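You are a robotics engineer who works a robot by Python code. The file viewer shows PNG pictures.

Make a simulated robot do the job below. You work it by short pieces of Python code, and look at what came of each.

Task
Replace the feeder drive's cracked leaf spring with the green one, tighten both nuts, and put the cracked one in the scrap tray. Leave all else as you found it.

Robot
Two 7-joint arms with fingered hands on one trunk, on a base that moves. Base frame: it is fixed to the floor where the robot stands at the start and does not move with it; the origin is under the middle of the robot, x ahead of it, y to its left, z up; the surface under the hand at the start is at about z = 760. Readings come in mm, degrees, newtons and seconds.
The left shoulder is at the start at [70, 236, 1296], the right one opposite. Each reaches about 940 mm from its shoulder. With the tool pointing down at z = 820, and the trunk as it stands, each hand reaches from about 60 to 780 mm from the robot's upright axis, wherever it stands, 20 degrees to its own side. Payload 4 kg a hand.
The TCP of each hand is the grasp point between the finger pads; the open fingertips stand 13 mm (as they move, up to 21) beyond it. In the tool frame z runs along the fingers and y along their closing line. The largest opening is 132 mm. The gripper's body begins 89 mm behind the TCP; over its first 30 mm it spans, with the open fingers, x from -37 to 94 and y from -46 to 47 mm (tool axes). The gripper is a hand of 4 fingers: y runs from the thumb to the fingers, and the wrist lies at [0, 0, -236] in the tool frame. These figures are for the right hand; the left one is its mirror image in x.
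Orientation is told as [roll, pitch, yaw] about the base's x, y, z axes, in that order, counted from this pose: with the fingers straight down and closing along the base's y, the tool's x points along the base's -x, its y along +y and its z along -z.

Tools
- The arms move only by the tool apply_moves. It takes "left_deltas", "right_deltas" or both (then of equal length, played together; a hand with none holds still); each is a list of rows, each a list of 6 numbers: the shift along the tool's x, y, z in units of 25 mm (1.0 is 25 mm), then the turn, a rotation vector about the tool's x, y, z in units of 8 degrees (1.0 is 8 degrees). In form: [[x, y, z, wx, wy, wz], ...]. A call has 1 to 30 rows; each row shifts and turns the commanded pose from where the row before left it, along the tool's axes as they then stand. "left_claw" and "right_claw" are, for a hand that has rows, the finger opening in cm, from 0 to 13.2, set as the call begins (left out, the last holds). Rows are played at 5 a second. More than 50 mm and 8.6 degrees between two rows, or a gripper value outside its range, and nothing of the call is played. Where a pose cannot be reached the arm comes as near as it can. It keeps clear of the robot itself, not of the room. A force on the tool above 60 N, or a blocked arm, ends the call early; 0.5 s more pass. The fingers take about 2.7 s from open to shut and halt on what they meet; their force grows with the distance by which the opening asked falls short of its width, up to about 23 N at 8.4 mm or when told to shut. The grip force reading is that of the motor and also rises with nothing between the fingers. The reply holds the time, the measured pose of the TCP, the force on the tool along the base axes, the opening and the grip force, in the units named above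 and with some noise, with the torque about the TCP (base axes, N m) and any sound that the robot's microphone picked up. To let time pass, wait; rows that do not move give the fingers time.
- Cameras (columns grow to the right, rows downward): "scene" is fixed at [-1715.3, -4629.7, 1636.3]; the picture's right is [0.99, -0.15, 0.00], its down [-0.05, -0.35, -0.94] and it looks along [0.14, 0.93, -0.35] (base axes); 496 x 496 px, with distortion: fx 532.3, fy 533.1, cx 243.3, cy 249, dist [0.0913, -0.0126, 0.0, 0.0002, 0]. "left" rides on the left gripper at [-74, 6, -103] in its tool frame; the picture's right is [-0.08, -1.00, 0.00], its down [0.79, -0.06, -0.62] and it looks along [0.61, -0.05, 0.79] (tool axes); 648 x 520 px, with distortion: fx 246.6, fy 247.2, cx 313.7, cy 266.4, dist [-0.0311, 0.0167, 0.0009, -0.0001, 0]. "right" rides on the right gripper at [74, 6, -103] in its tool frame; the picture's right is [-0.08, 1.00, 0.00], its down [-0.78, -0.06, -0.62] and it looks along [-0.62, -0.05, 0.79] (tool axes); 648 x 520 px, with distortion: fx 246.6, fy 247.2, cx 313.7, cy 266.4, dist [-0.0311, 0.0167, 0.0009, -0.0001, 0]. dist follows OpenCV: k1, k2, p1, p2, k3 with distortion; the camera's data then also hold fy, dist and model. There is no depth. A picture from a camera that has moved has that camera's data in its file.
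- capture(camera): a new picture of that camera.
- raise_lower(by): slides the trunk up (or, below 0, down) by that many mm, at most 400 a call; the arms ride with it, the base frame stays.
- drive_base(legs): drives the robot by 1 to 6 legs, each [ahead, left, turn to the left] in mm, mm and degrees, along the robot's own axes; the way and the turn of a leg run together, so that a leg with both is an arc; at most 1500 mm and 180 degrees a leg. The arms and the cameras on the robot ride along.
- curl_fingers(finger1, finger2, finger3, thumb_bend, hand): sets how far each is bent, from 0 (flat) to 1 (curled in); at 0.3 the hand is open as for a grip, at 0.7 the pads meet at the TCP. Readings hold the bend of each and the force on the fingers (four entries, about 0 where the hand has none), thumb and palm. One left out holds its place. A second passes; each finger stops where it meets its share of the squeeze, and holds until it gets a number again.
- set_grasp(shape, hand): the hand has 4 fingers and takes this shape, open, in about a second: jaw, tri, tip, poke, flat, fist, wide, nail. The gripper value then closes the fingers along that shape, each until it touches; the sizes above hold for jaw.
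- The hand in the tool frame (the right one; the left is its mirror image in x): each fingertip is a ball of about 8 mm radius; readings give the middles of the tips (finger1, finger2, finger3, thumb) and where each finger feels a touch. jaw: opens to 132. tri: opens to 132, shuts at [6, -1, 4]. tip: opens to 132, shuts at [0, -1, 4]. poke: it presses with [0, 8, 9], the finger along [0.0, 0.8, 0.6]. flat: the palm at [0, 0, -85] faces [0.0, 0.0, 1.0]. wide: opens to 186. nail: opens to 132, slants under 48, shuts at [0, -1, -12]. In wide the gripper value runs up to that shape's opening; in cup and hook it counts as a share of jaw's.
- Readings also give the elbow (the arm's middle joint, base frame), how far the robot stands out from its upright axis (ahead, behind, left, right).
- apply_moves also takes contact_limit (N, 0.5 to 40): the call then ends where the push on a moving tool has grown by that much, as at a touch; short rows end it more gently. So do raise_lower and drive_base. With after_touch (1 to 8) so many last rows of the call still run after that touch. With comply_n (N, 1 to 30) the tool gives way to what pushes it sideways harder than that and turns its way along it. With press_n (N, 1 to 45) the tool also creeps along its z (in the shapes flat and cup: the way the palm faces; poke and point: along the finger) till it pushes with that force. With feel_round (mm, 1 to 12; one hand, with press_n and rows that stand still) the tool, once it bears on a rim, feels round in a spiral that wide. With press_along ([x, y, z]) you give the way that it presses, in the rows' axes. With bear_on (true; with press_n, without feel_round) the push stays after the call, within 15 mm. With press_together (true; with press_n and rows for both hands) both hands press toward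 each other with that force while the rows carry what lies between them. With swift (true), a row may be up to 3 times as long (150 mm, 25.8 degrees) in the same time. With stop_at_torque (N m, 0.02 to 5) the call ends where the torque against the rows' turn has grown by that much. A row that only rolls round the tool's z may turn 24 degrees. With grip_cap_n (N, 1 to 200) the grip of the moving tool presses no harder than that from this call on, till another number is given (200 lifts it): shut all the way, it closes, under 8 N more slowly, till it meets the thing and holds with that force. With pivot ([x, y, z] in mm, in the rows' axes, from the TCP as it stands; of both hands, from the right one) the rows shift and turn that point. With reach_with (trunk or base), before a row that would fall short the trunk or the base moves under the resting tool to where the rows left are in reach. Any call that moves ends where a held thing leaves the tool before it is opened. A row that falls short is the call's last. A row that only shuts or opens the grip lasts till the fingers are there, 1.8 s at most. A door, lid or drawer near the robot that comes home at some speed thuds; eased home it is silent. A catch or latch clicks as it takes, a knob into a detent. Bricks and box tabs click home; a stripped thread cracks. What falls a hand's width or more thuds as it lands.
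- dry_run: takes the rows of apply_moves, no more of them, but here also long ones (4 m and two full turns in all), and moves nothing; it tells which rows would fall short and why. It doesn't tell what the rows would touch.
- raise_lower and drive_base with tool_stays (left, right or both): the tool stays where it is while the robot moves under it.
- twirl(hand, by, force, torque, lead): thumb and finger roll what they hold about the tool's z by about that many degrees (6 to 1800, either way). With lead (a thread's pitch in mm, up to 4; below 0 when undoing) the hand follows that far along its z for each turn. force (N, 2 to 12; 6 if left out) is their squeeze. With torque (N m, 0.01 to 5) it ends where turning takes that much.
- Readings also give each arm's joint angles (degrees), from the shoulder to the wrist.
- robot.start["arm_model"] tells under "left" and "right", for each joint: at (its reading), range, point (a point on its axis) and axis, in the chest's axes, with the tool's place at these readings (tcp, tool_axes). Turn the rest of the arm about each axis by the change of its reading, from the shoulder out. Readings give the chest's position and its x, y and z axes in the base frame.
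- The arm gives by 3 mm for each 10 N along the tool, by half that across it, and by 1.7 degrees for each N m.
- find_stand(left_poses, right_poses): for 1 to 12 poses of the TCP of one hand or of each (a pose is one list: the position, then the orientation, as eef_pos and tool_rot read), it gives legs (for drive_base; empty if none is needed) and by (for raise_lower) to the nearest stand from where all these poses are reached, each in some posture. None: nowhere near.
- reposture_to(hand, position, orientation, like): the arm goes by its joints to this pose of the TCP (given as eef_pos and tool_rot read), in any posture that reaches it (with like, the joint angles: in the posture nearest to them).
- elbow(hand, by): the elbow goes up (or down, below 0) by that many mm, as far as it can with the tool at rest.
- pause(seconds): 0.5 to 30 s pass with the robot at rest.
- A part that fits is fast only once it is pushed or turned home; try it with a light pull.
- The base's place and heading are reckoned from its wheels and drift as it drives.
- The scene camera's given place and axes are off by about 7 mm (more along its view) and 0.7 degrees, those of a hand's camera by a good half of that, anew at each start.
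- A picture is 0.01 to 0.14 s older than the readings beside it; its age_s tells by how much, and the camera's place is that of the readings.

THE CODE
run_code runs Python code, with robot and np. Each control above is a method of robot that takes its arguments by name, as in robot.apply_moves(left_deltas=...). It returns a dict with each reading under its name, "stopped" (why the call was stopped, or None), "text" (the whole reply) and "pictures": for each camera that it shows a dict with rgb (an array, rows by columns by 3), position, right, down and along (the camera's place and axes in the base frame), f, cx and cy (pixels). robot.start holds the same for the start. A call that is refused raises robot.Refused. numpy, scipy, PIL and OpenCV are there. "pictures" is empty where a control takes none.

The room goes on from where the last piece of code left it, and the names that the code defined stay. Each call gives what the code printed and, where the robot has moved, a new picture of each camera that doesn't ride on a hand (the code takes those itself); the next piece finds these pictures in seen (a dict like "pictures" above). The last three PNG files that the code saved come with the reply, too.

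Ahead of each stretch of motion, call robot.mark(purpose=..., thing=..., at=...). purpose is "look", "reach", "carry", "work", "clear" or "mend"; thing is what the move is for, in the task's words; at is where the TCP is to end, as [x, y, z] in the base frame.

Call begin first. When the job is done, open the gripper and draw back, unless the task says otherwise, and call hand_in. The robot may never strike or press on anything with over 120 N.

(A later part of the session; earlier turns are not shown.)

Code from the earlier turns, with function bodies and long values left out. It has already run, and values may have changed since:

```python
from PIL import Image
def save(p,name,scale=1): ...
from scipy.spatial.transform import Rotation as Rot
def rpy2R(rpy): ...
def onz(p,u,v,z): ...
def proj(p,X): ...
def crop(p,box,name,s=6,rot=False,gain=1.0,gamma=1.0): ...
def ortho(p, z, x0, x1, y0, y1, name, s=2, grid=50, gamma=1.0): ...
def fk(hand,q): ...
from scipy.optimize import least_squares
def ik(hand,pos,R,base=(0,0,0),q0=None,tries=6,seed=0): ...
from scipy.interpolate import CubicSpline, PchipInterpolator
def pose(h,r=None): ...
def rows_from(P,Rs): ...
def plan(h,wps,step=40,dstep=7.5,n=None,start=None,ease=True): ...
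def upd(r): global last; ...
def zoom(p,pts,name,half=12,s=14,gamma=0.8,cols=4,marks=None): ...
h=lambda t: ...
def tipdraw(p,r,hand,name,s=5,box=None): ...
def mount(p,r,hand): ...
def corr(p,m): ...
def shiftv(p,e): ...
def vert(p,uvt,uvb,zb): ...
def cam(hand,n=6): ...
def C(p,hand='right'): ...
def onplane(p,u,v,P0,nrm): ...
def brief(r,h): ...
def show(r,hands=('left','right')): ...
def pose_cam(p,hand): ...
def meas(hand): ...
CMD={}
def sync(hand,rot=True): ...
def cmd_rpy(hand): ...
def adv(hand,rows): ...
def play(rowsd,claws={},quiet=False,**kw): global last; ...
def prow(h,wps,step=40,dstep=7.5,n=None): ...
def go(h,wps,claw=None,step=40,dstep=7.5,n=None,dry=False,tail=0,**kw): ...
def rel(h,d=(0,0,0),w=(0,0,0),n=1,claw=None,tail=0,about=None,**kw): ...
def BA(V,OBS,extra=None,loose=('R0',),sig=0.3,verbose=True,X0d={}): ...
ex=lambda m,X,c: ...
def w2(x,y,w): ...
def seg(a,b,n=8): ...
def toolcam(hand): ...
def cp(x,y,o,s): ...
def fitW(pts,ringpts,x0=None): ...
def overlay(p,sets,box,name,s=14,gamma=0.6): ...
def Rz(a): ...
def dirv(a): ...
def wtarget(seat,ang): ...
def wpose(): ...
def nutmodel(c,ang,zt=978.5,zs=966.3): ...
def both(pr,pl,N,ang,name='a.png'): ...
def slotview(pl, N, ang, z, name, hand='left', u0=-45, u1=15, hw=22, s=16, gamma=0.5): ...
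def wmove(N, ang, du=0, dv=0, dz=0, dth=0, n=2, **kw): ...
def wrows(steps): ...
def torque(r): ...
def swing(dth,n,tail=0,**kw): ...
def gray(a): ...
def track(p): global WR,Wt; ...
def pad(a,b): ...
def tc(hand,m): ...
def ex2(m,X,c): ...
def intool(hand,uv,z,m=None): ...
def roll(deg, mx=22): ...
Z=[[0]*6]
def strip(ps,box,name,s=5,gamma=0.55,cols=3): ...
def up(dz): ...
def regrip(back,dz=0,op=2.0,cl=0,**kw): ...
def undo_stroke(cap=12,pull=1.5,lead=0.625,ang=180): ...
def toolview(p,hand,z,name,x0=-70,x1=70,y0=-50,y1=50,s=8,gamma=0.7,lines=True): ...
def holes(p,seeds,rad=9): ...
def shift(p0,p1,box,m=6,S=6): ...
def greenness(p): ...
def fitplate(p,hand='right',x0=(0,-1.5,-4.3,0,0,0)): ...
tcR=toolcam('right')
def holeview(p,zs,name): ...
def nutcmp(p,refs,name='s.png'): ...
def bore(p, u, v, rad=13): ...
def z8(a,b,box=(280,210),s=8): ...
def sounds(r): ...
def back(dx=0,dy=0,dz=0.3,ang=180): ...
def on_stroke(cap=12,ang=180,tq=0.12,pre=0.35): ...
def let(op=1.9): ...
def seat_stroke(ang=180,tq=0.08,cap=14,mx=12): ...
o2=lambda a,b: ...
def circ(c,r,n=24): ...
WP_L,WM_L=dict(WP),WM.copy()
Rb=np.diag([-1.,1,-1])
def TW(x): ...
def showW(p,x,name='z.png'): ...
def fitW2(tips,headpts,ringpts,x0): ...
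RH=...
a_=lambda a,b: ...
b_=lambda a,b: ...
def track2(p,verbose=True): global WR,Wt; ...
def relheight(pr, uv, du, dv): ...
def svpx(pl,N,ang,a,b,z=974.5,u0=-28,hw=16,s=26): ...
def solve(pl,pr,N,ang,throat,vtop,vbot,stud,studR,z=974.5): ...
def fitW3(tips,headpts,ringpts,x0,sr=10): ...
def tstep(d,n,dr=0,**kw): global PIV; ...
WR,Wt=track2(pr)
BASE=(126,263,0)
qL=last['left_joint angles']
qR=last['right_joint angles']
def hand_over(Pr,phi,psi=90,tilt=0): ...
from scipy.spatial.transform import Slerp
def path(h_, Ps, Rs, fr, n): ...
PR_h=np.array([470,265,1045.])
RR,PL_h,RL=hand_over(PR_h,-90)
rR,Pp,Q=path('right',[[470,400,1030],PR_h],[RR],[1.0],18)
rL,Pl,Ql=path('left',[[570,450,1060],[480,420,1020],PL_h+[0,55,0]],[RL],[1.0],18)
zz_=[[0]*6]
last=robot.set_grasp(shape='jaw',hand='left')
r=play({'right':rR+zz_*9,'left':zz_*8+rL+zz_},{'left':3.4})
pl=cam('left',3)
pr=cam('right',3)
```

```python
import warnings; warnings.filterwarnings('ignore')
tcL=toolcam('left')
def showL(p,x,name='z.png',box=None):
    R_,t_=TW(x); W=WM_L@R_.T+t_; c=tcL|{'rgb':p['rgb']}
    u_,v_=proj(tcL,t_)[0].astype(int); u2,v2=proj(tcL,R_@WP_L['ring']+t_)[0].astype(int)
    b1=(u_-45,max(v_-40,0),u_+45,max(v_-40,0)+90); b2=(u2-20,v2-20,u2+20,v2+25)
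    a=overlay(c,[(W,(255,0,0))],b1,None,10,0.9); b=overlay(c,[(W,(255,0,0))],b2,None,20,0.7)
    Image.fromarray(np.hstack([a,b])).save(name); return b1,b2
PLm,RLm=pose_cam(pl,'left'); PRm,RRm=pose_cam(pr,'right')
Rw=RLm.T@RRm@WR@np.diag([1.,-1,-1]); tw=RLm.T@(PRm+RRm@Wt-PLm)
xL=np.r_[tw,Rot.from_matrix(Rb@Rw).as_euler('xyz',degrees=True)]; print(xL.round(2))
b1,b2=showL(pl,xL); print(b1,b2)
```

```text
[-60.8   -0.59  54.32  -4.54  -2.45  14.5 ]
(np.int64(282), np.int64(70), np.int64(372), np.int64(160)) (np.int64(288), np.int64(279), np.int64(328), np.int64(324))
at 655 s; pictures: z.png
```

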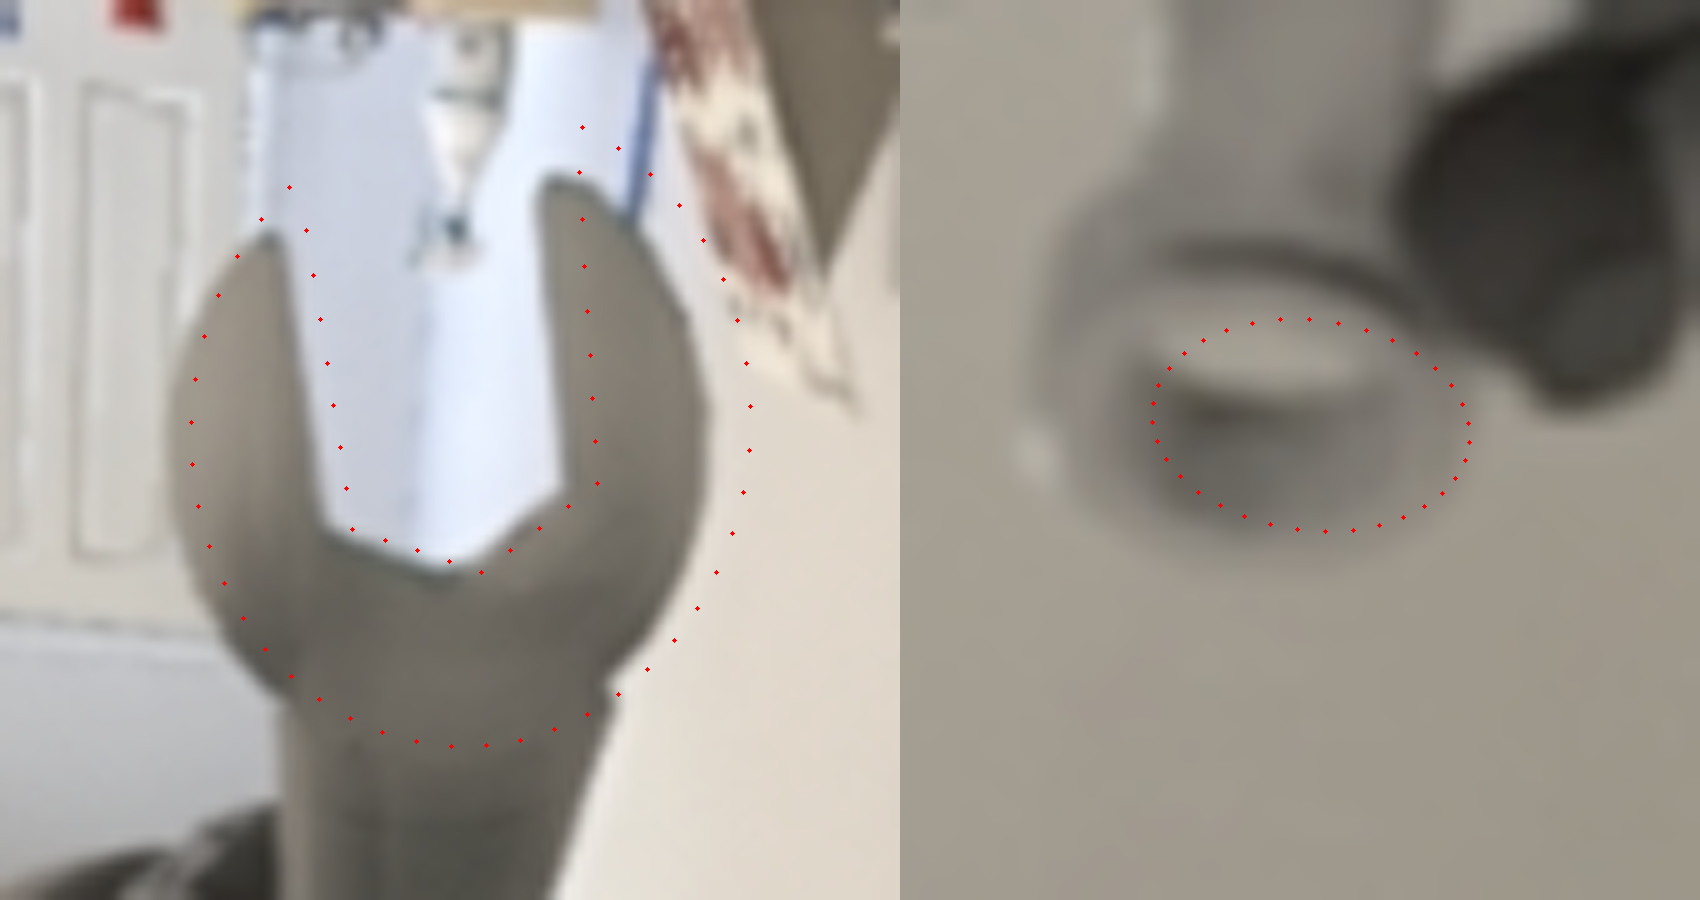

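```python
def sW(s): return WP_L['ring']*[1,1,0]+s*np.array([np.cos(np.radians(-14.8)),np.sin(np.radians(-14.8)),0])
def fitL(pts,headpts,x0,gprior=None,sg=1.5):
    def f(x):
        R_,t_=TW(x); res=[]
        for k,uv in pts.items(): res+=list((proj(tcL,R_@WP_L[k]+t_)[0]-uv)/.4)
        hc=R_@WP_L['hc']+t_
        for uv in headpts: res.append((np.linalg.norm(onplane(tcL,*uv,hc,R_[:,2])-hc)-RH)/.25)
        if gprior is not None: res+=list((R_@sW(36)+t_-gprior)/sg)
        res+=[(x[3]-x0[3])/2]
        return res
    s=least_squares(f,x0); print(s.x.round(2),np.round(s.fun,1)); return s.x
aL=lambda a,b:(b1[0]+a/10-.5,b1[1]+b/10-.5); bL=lambda a,b:(b2[0]+(a-900)/20-.5,b2[1]+b/20-.5)
R_,t_=TW(xL); print({k:proj(tcL,R_@WP_L[k]+t_)[0].round(1) for k in ('ca','cb')},aL(325,525))
gp=RLm.T@(PRm+RRm@np.array([0,-1.3,4.2])-PLm); print(gp)
kl,kr=('ca','cb') if proj(tcL,R_@WP_L['ca']+t_)[0][0]<proj(tcL,R_@WP_L['cb']+t_)[0][0] else ('cb','ca')
xL=fitL({kl:aL(325,528),kr:aL(566,492),'th':aL(450,578),'ring':bL(1265,415)},[aL(168,430),aL(710,415),aL(255,665),aL(660,610)],xL,gp)
R_,t_=TW(xL); print([ (R_@sW(s_)+t_).round(1) for s_ in (36,67,90,113)], R_[:,2].round(3))
b1,b2=showL(pl,xL)
```

```text
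{'ca': array([341.3, 117.8]), 'cb': array([316.8, 122.4])} (np.float64(314.0), np.float64(122.0))
[53.82094951 -0.98304152 61.60104125]
[-60.     0.84  57.9   -5.41  -1.36  14.26] [-0.   1.  -0.6 -0.8  0.1 -0.6  0.1  0.3 -0.1 -0.5 -0.2 -0.5  0.9  1.5
  1.1 -0.4]
[array([55.1,  1.2, 63.3]), array([24.2,  1. , 61.8]), array([ 1.2,  0.8, 60.7]), array([-21.8,   0.6,  59.6])] [ 0.046  0.086 -0.995]
at 655 s; pictures: z.png
```

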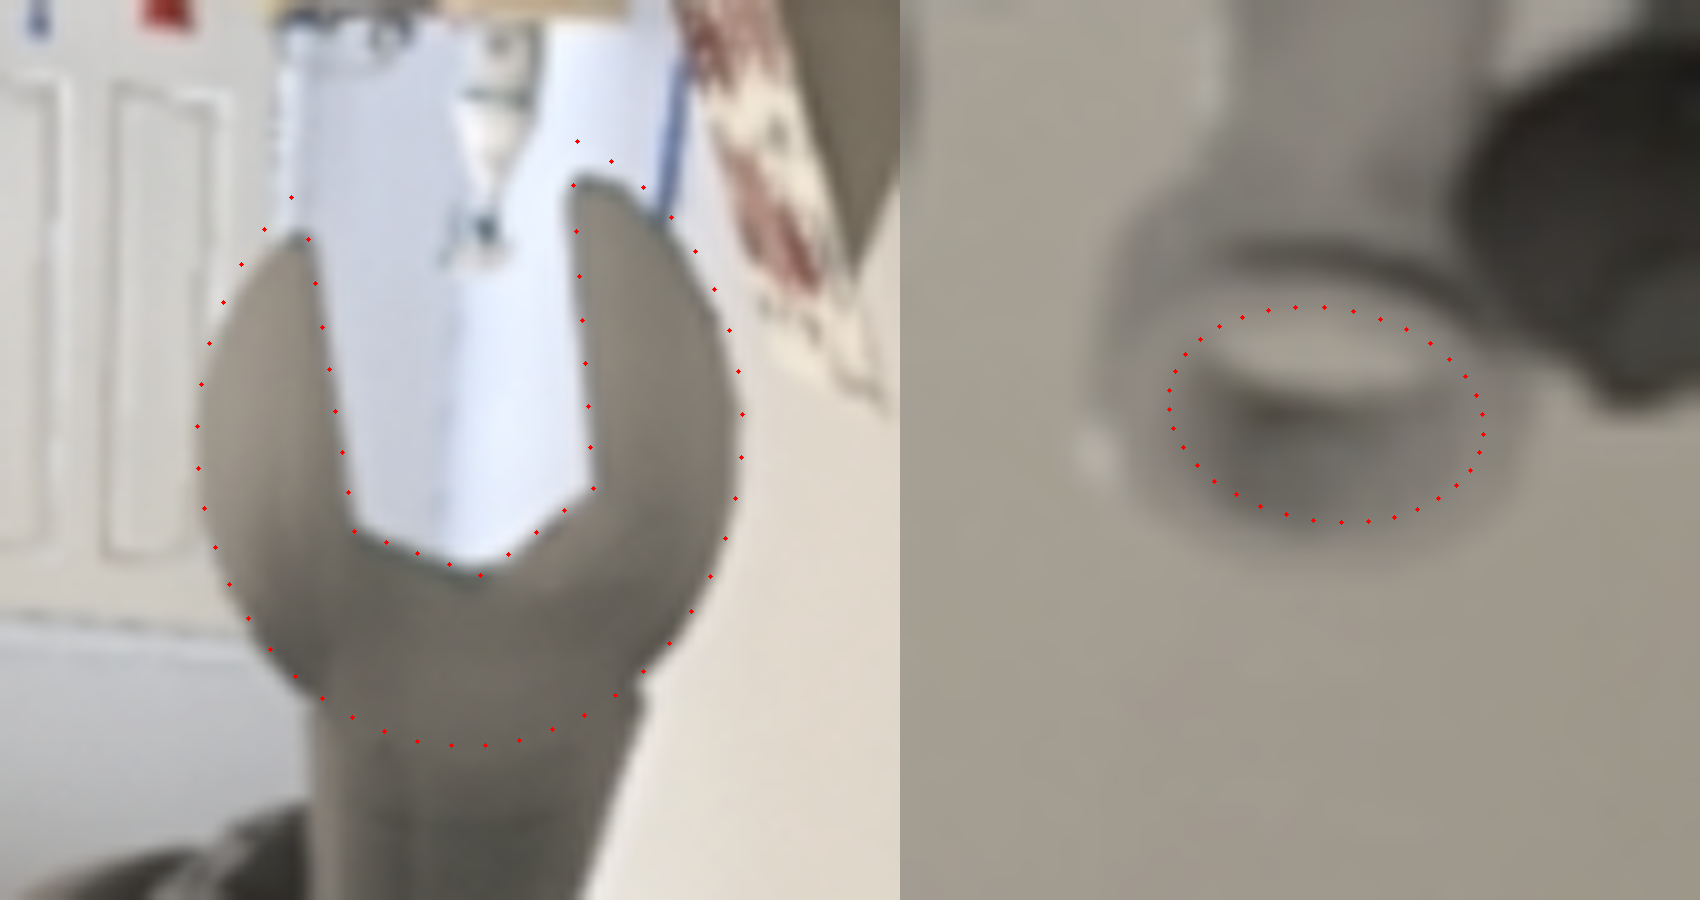

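```python
robot.mark(purpose='reach',thing='wrench',at=[469,273,992])
Pc,Rc=CMD['left']; Rn=Rc@Rot.from_rotvec([0,-2.7,0.3],degrees=True).as_matrix()
rws,_,_=path('left',[Pc+Rc@np.array([1.2,2.1,56.5])],[Rn],[0.7,],6) if False else path('left',[Pc+Rc@np.array([1.2,2.1,56.5])],[Rn],[1.0],6)
r=play({'left':rws+Z},contact_limit=None) if False else play({'left':rws+Z})
pl=cam('left',3); pr=cam('right',2)
PLm,RLm=pose_cam(pl,'left'); PRm,RRm=pose_cam(pr,'right')
Q_=Rot.from_rotvec([0,-2.7,0.3],degrees=True).as_matrix(); R_,t_=TW(xL); R2_=Q_.T@R_; t2_=Q_.T@(t_-[1.2,2.1,56.5])
xL2=np.r_[t2_,Rot.from_matrix(Rb@R2_).as_euler('xyz',degrees=True)]; print(xL2.round(2))
def showL(p,x,name='z.png'):
    R_,t_=TW(x); W=WM_L@R_.T+t_; c=tcL|{'rgb':p['rgb']}
    u_,v_=proj(tcL,t_)[0].astype(int); u2,v2=proj(tcL,R_@WP_L['ring']+t_)[0].astype(int)
    b1=(u_-55,max(v_-45,0),u_+55,max(v_-45,0)+100); b2=(u2-20,v2-20,u2+20,v2+25)
    a=overlay(c,[(W,(255,0,0))],b1,None,9,0.9); b=overlay(c,[(W,(255,0,0))],b2,None,20,0.7)
    Image.fromarray(np.hstack([a,b])).save(name); return b1,b2
b1,b2=showL(pl,xL2); crop(pl,(200,50,440,400),'l.png',3,gamma=0.8); crop(pr,(230,200,400,400),'r.png',5,gamma=0.8)
print(RLm.T@(PRm+RRm@np.array([0,-1.3,4.2])-PLm))
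```

```text
t 656.4 stopped: None
  left [468.3, 270.6, 993.1] [-2.7, 87.3, 87.2] F [0.3, 0.6, 0.1] M [0.01, -0.02, 0.01] gap 34.0 grip 0.2
  cmd left [467.9 273.5 992.2] [-6.3 87.3 83.7]
[-61.07  -0.94   4.28  -4.74   1.26  14.56]
[54.34915699 -3.6180689   1.18827229]
at 656 s; pictures: scene, z.png, l.png, r.png
```

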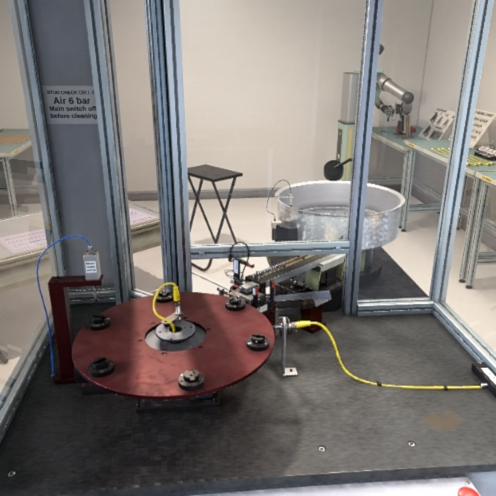

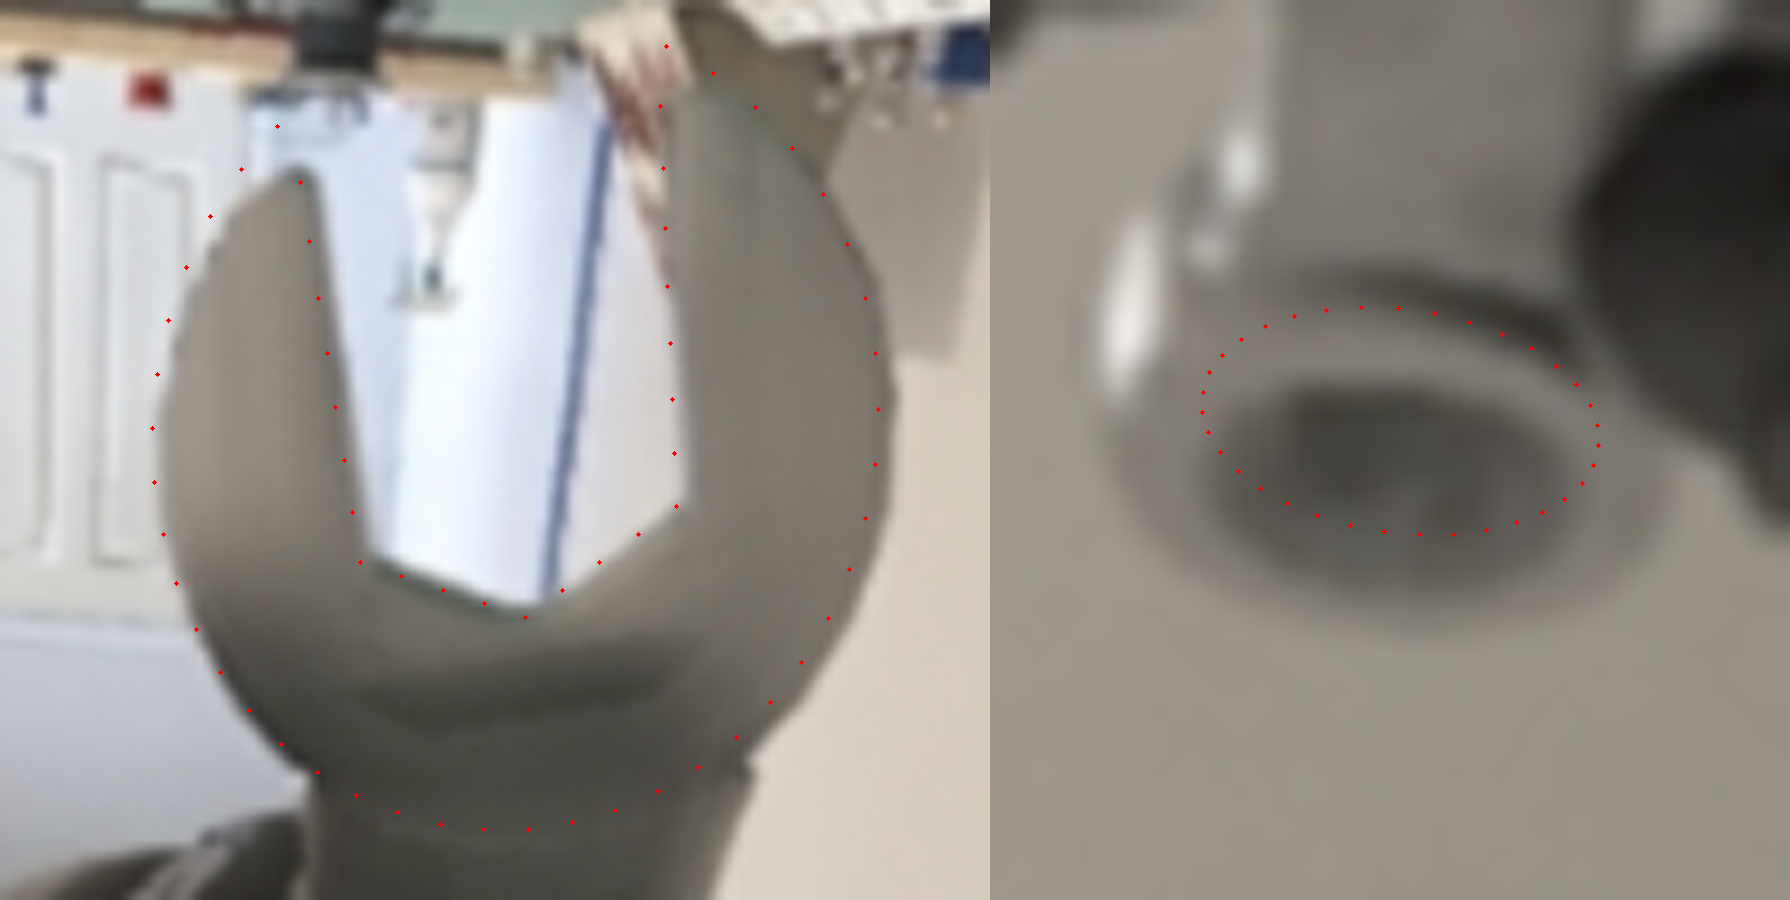

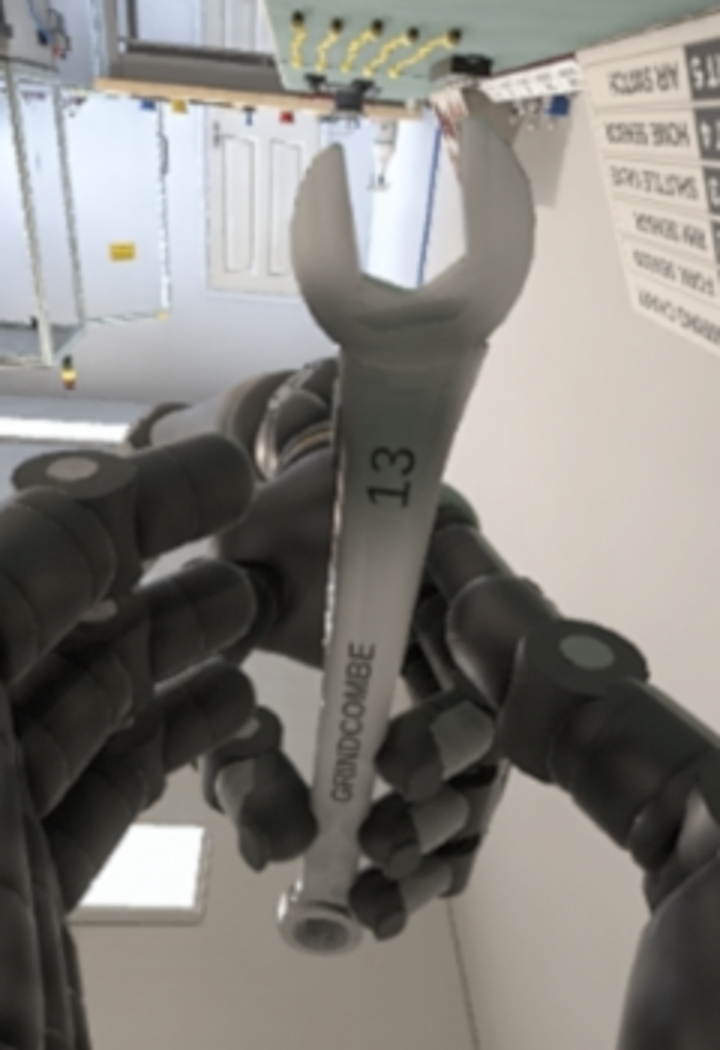

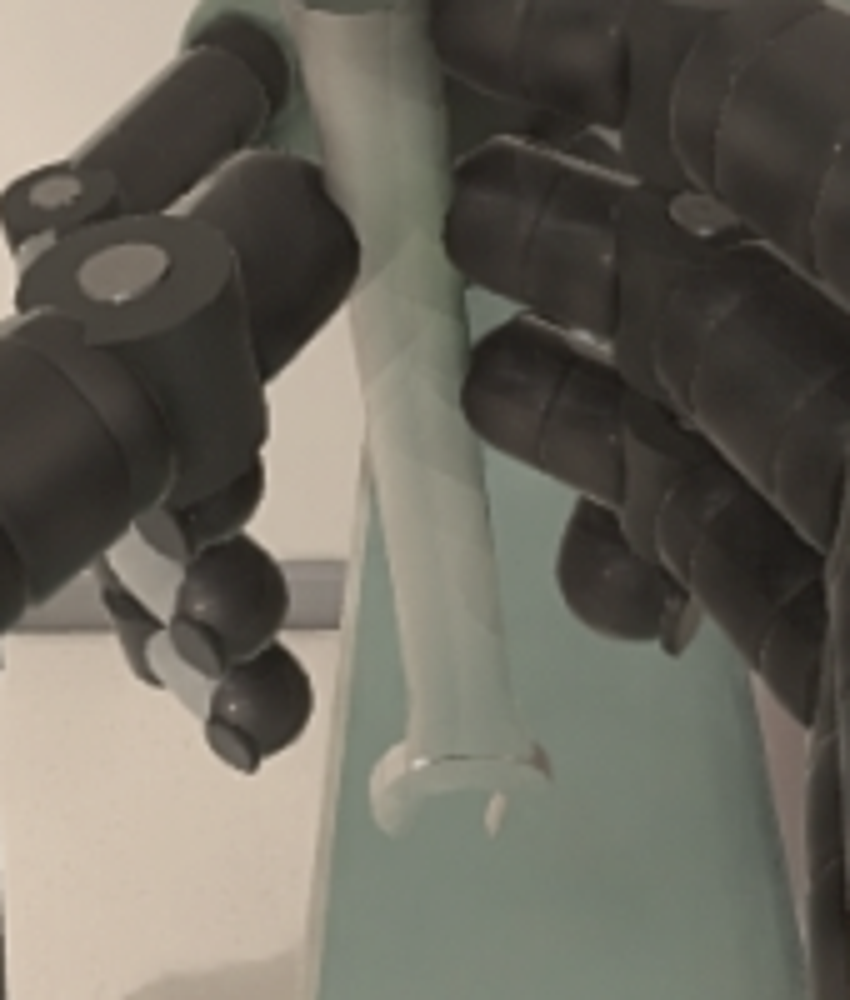

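```python
aL=lambda a,b:(b1[0]+a/9-.5,b1[1]+b/9-.5); bL=lambda a,b:(b2[0]+(a-990)/20-.5,b2[1]+b/20-.5)
gp=RLm.T@(PRm+RRm@np.array([0,-1.3,4.2])-PLm)
u13=(200+391/3-.5,50+478/3-.5)
xL3=fitL({kl:aL(368,555),kr:aL(692,505),'th':aL(535,615),'ring':bL(1392,490),'13':u13},[aL(160,440),aL(897,400),aL(270,735),aL(800,700)],xL2,gp,sg=2.5)
R_,t_=TW(xL3); print([ (R_@sW(s_)+t_).round(1) for s_ in (36,67,90,113)], R_[:,2].round(3))
# cross-check: left fingertips as the right camera sees them
for nm,uv,tip in (('f2',(230+232/5-.5,200+592/5-.5),[-0.1,25,4.1]),('f1',(230+260/5-.5,200+698/5-.5),[-23,25.4,5.4])):
    Xr=RRm.T@(PLm+RLm@np.array(tip)-PRm); print(nm,Xr.round(1),onplane(tcR,*uv,np.array([Xr[0],0,0]),np.array([1.,0,0])).round(1))
showW(pr,np.r_[Wt,Rot.from_matrix(Rb@WR).as_euler('xyz',degrees=True)])
```

```text
[-61.98  -1.04  -0.17  -7.57   1.58  14.37] [-1.3  1.4  0.6 -0.1 -0.2  1.2 -0.4  0.5  1.4 -3.3 -1.8 -1.7 -0.1 -0.3
 -0.4  1.  -0.3 -1.4]
[array([53.3, -1. ,  0.6]), array([22.3, -1.2,  0.3]), array([-0.7, -1.3,  0.2]), array([-23.7,  -1.4,   0. ])] [ 0.006  0.134 -0.991]
f2 [-54.4 -30.2   4. ] [-54.4 -28.1   4.5]
f1 [-77.3 -30.7   3.8] [-77.3 -28.1   4.5]
at 656 s; pictures: z.png
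```

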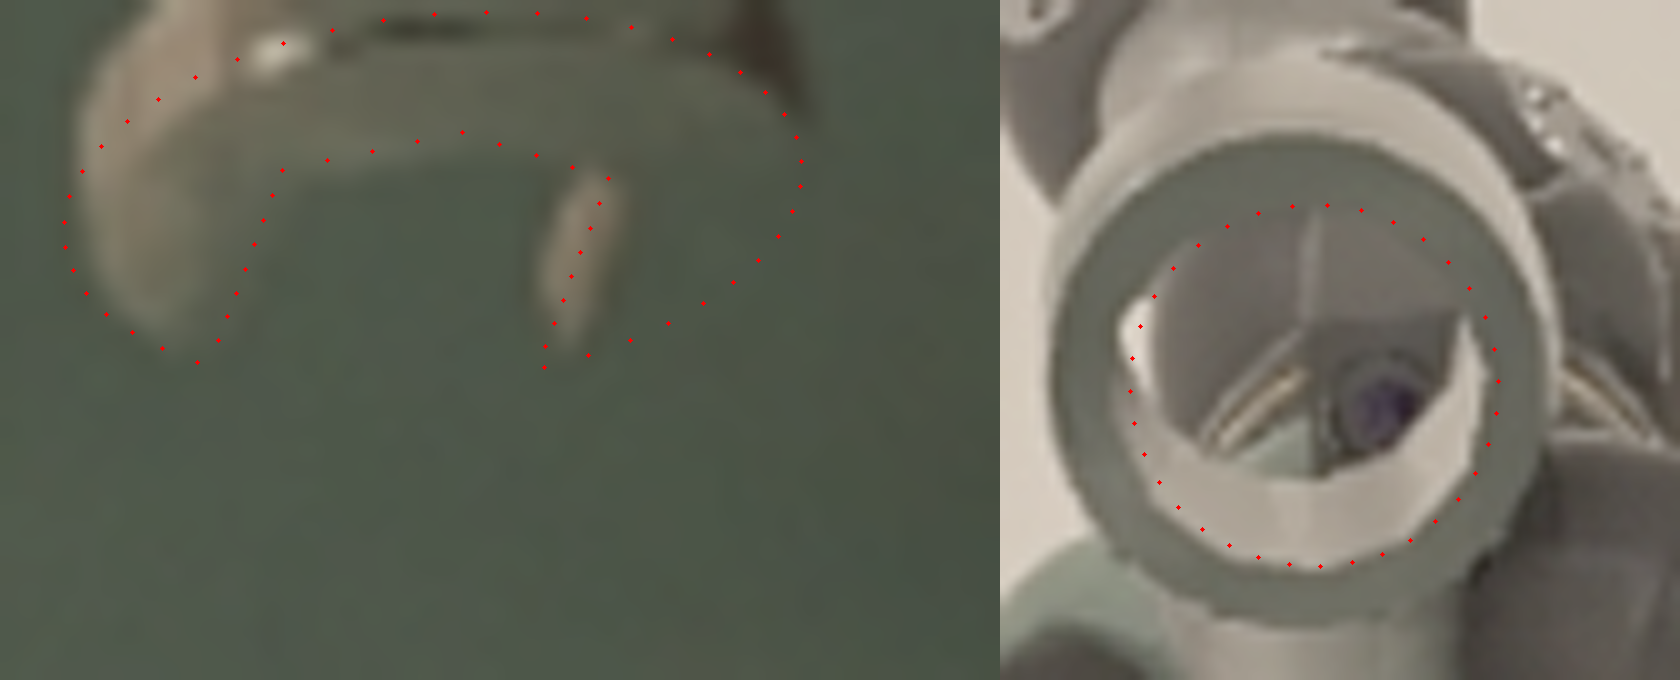

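```python
r=play({'left':[[0,0,-3.3/25,0,0,0]]+Z},quiet=True); print(r['left_eef_pos'])
r=play({'left':Z*4},{'left':0},grip_cap_n=200); brief(r,'left'); brief(r,'right'); print(r['right_contact_force'],r['right_moment'])
pl=cam('left',2); crop(pl,(200,50,440,400),'l.png',3,gamma=0.8)
```

```text
[467.8, 275.0, 992.2]
t 659.1 stopped: None
  left [468.1, 274.5, 992.3] [-2.8, 87.2, 87.1] F [1.1, 0.3, -0.5] M [-0.03, -0.01, -0.01] gap 10.4 grip 23.1
  > left_mean force: [0.53, -0.17, -0.02]
  > right_mean force: [-0.56, 0.18, -0.72]
  cmd left [467.9 276.8 992.4] [-6.3 87.3 83.7]
    bend [0.68, 0.68, 0.68, 0.67]
    finger forces [6.5, 6.8, 7.3, 0.1, 21.6, 0.0]
    fingertips [[-22.6, 12.4, 3.7], [0.3, 10.8, 5.4], [23.6, 11.4, 5.3], [0.6, -13.5, 2.7]]
    touch [[-22.4, 5.6, 3.0], [-0.3, 5.9, 3.3], [22.9, 5.8, 4.5], [0.4, -8.2, 3.4]]
    joint angles [65.9, 60.6, -119.6, 121.3, 13.8, 29.9, -43.3]
    bend [0.69, 0.69, 0.69, 0.66]
    finger forces [7.2, 8.5, 5.1, 0.1, 21.7, 0.1]
    fingertips [[23.0, 10.1, 5.4], [0.0, 10.1, 5.5], [-23.1, 11.0, 5.8], [0.3, -15.2, 2.8]]
    touch [[24.6, 4.5, 4.7], [0.3, 5.8, 3.4], [-23.5, 5.2, 3.6], [-0.3, -8.2, 4.1]]
    joint angles [46.8, 65.3, -90.1, 127.1, 0.3, 27.9, 136.6]
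[-1.6, 0.4, 0.0] [0.0, 0.06, 0.06]
at 659 s; pictures: scene, l.png
```

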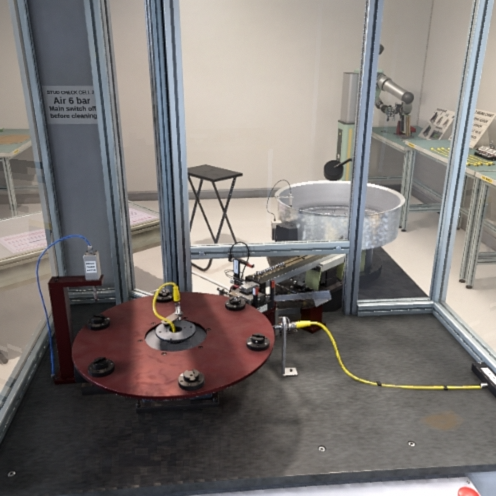

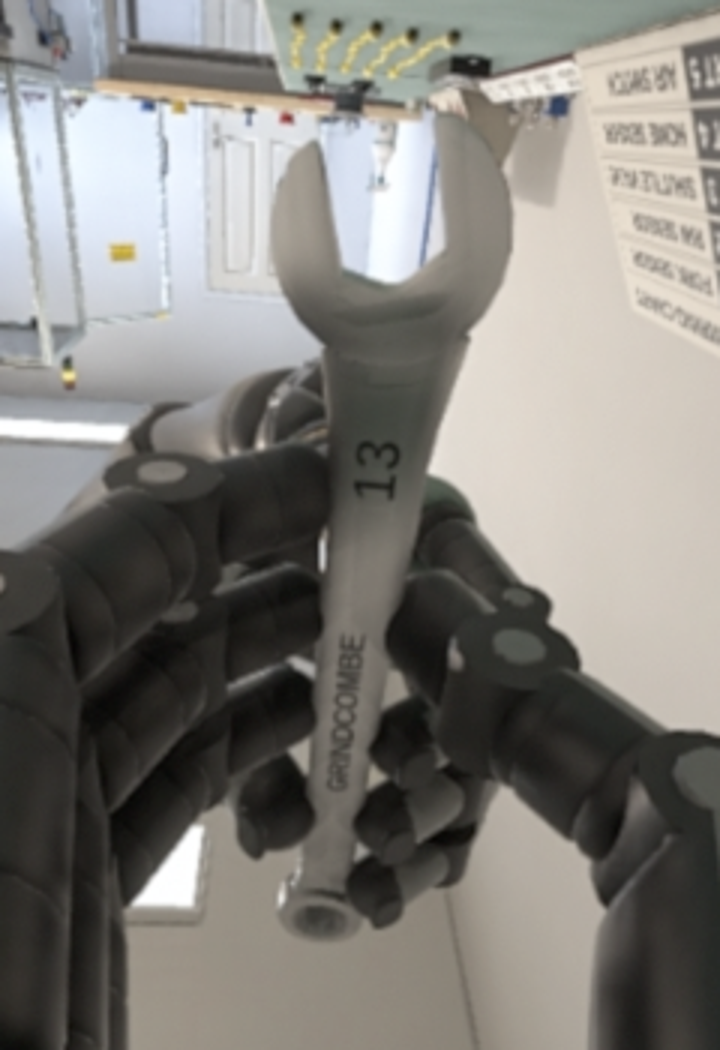

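```python
robot.mark(purpose='clear',thing='wrench',at=[400,-130,1030])
r=play({'right':Z*2},{'right':3.6},quiet=True); print(r['right_finger_gap'],r['stopped']); brief(r,'left')
r=play({'right':[[0,0,-0.4,0,0,0],[0,0,-0.8,0,0,0],[0,0,-0.8,0,0,0]]},quiet=True); print(r['stopped'],r['left_contact_force'])
pl=cam('left',2); b1,b2=showL(pl,np.r_[-62,0.5,3.2,xL3[3:]])
Gt=np.array([442,-10.5,0])+91*dirv(83.7); print(Gt)
rR,Pp,Q=path('right',[[455,100,1050],[400,-130,1030]],[rpy2R([0,0,20])],[1.0],18)
rL,Pl,Ql=path('left',[[462,200,960],[455,110,870],[Gt[0],Gt[1],800]],[rpy2R([0,0,83.7])],[1.0],17)
print(np.linalg.norm(np.array(rR)[:,3:],axis=1).max(),np.linalg.norm(np.array(rL)[:,3:],axis=1).max())
print(np.round([np.r_[p_+q_@np.array([90,0,4]),p_+q_@np.array([-72,0,4])] for p_,q_ in zip(Pl,Ql)][::2]))
print(robot.dry_run(right_deltas=rR+zz_*7,left_deltas=zz_*7+rL+[[0,0,1.1,0,0,0]])['text'])
```

```text
35.1 stopped in row 1 (left hand): the held thing left the tool; the commanded pose is now the measured one
    bend [0.71, 0.69, 0.71, 0.7]
    finger forces [0.1, 0.0, 0.0, 0.1, 0.0, 0.0]
    fingertips [[-22.2, 4.6, 5.9], [-0.3, 9.0, 6.0], [23.8, 5.5, 5.0], [-0.1, -6.6, 2.8]]
    joint angles [65.9, 60.6, -119.6, 121.3, 13.8, 29.9, -43.3]
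None [1.3, 1.3, -0.6]
[451.98582231  79.95044695   0.        ]
0.971654930577077 0.6833194412812054
[[ 467.  269. 1082.  468.  276.  920.]
 [ 465.  229. 1072.  467.  260.  913.]
 [ 461.  180. 1052.  465.  240.  901.]
 [ 457.  136. 1026.  464.  223.  889.]
 [ 454.   95.  991.  463.  206.  874.]
 [ 451.   58.  951.  462.  190.  857.]
 [ 448.   29.  907.  461.  176.  840.]
 [ 445.    8.  860.  460.  164.  822.]
 [ 443.   -7.  809.  460.  154.  801.]]
right hand would fall short: row 15, 16, 17, 18 (row 15: joint 3, 5 at its end (1 is at the shoulder); short by 17.0 mm and 6.0 degrees; the last pose is in reach with the trunk moved by 100.0 mm; with reach_with the robot looks for a place from which the rows are in reach)
left fingertips at the last pose, as now bent (base frame): [[456.0, 101.0, 770.0], [441.0, 79.0, 765.0], [452.0, 55.0, 770.0], [453.0, 78.0, 770.0]]
right fingertips at the last pose, as now bent (base frame): [[368.0, -114.0, 1024.0], [390.0, -107.0, 1024.0], [412.0, -99.0, 1024.0], [408.0, -157.0, 1025.0]]
at 663 s; pictures: scene, z.png
```

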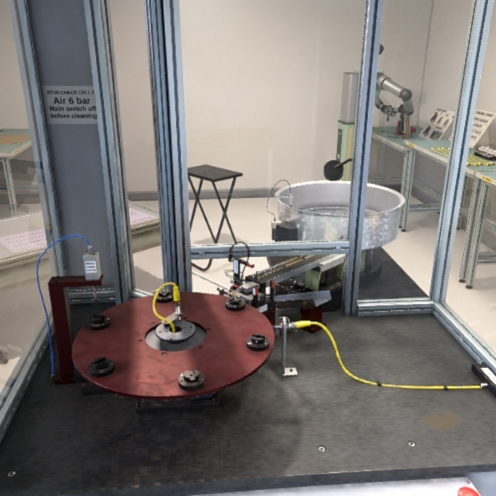

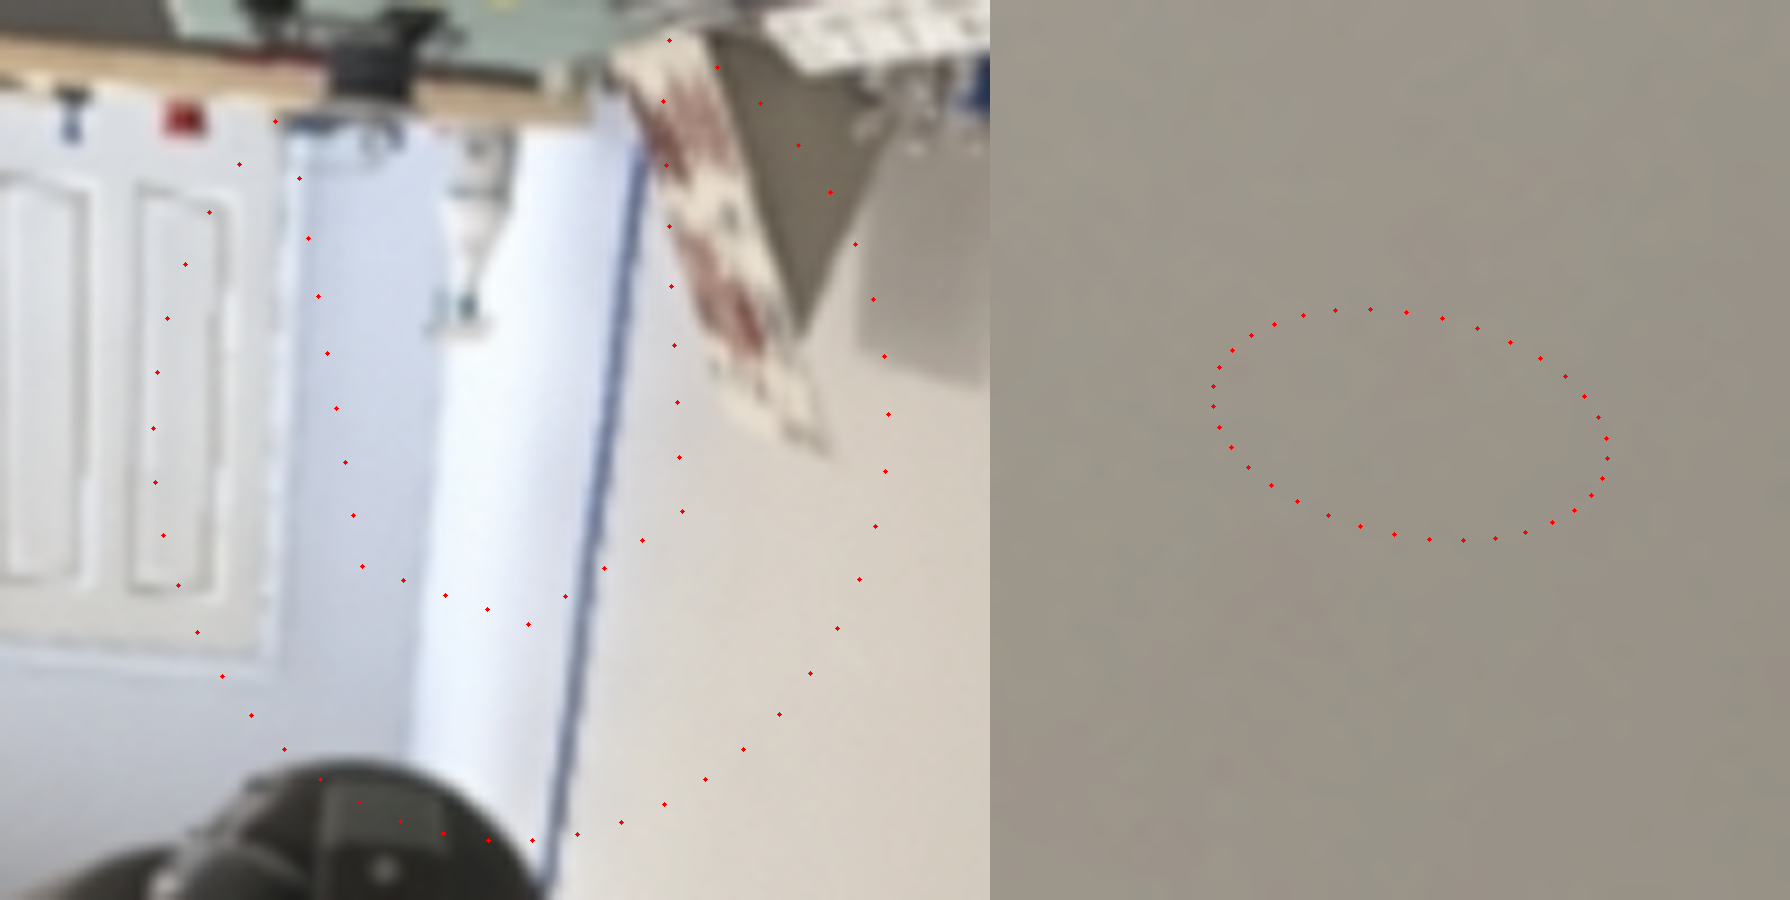

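```python
pl=cam('left',3); pr=cam('right',3); save(pl,'l.png',2); save(pr,'r.png',2); print(last['text'][-900:])
```

```text
nt angles: [65.9, 60.6, -119.6, 121.2, 13.8, 30.0, -43.3]
left_elbow: [366.2, 790.8, 1206.7]
right_eef_pos: [470.4, 213.3, 1043.5]
right_tool_rot: [20.2, 90.1, -69.8]
right_contact_force: [-0.1, 0.8, 0.3]
right_moment: [0.0, -0.03, -0.02]
right_finger_gap: 35.4
right_grip_force: 0.1
right_shape: jaw
right_bend: [0.59, 0.59, 0.59, 0.59]
right_finger forces: [0.0, 0.0, 0.0, 0.0, 0.1, 0.0]
right_fingertips: [[22.9, 26.1, 4.8], [0.4, 26.5, 5.6], [-23.7, 25.8, 4.6], [0.2, -28.2, 3.4]]
right_joint angles: [45.9, 72.8, -89.1, 126.6, 0.0, 35.9, 136.6]
right_elbow: [294.2, -294.8, 1208.1]
right joints allow a turn about the tool's z of: [30.0, -310.0]
trunk travel left (down, up): [-779.0, 161.0]
robot x, y, heading: [125.3, 264.4, 0.2]
stands out: [406.0, 288.0, 603.0, 629.0]
chest position: [128.6, 263.6, 1299.0]
chest axes: [[1.0, 0.005, -0.0022], [-0.005, 1.0, 0.0003], [0.0022, -0.0003, 1.0]]
at 666 s; pictures: l.png, r.png
```

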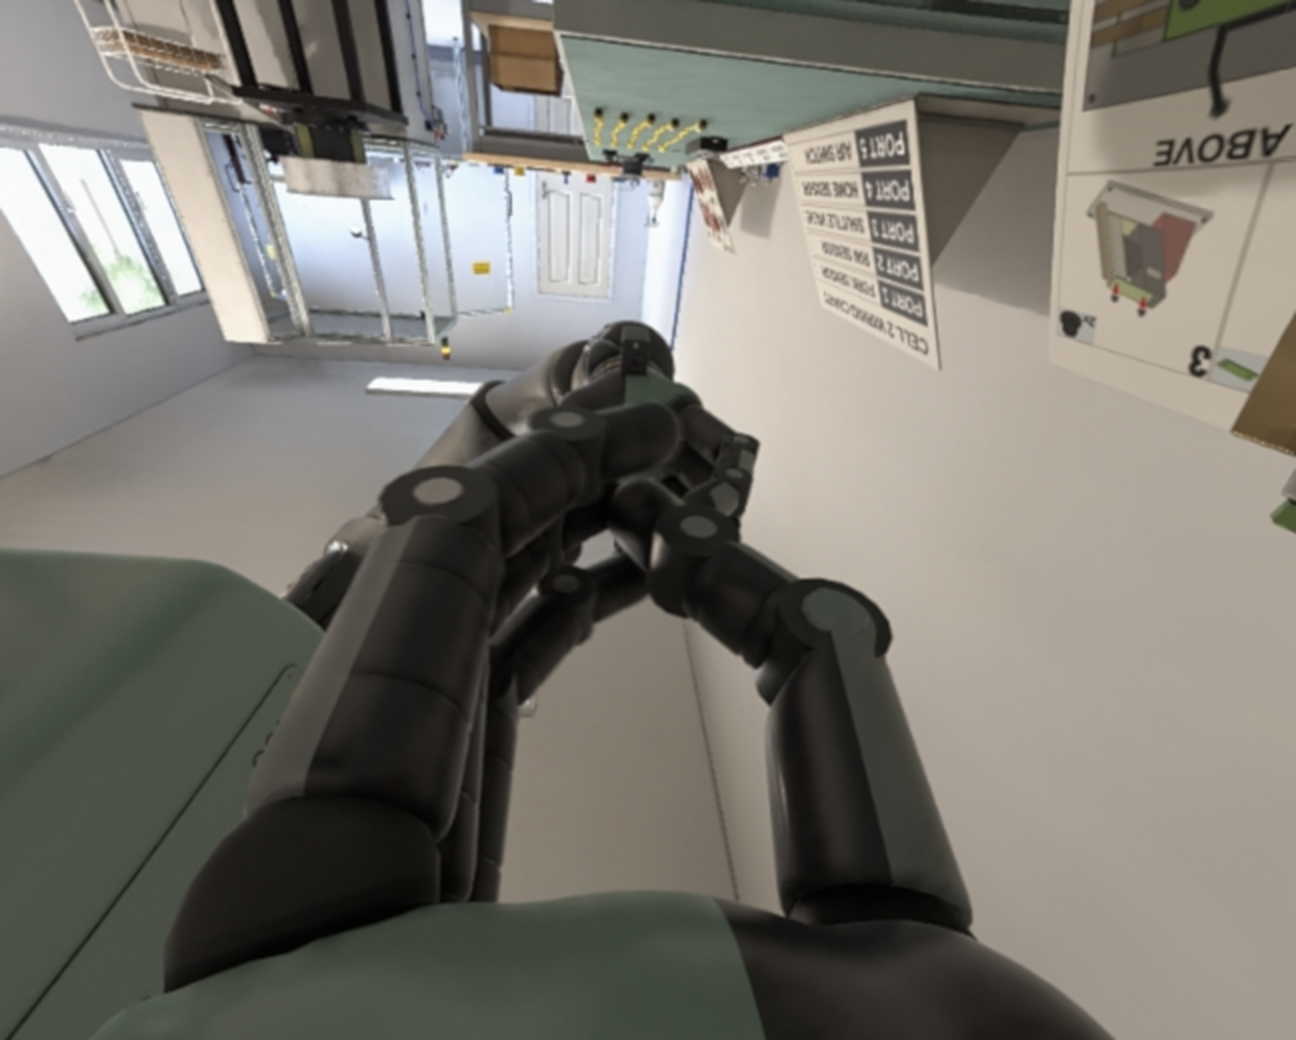

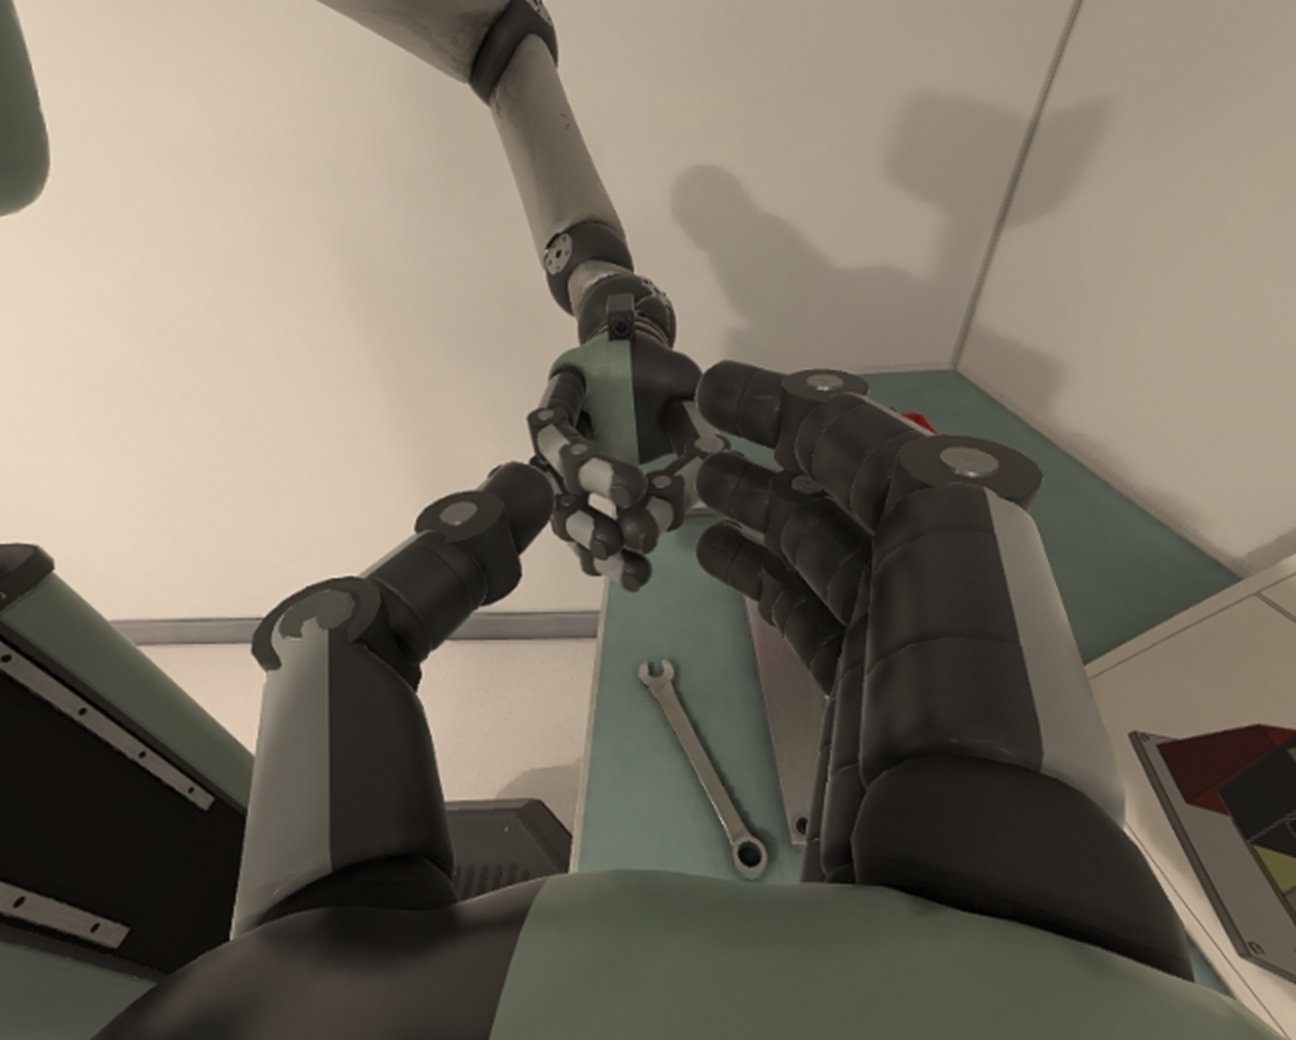

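```python
pr=cam('right',6)
ortho(C(pr),764,400,620,200,440,'o.png',s=5,grid=20,gamma=0.7)
c=C(pr); print(onz(c,*h((750,855)),769),onz(c,*h((657,672)),765.5))
```

```text
[525.37922315 227.58830691 769.        ] [475.28358057 368.52991307 765.5       ]
at 668 s; pictures: o.png
```

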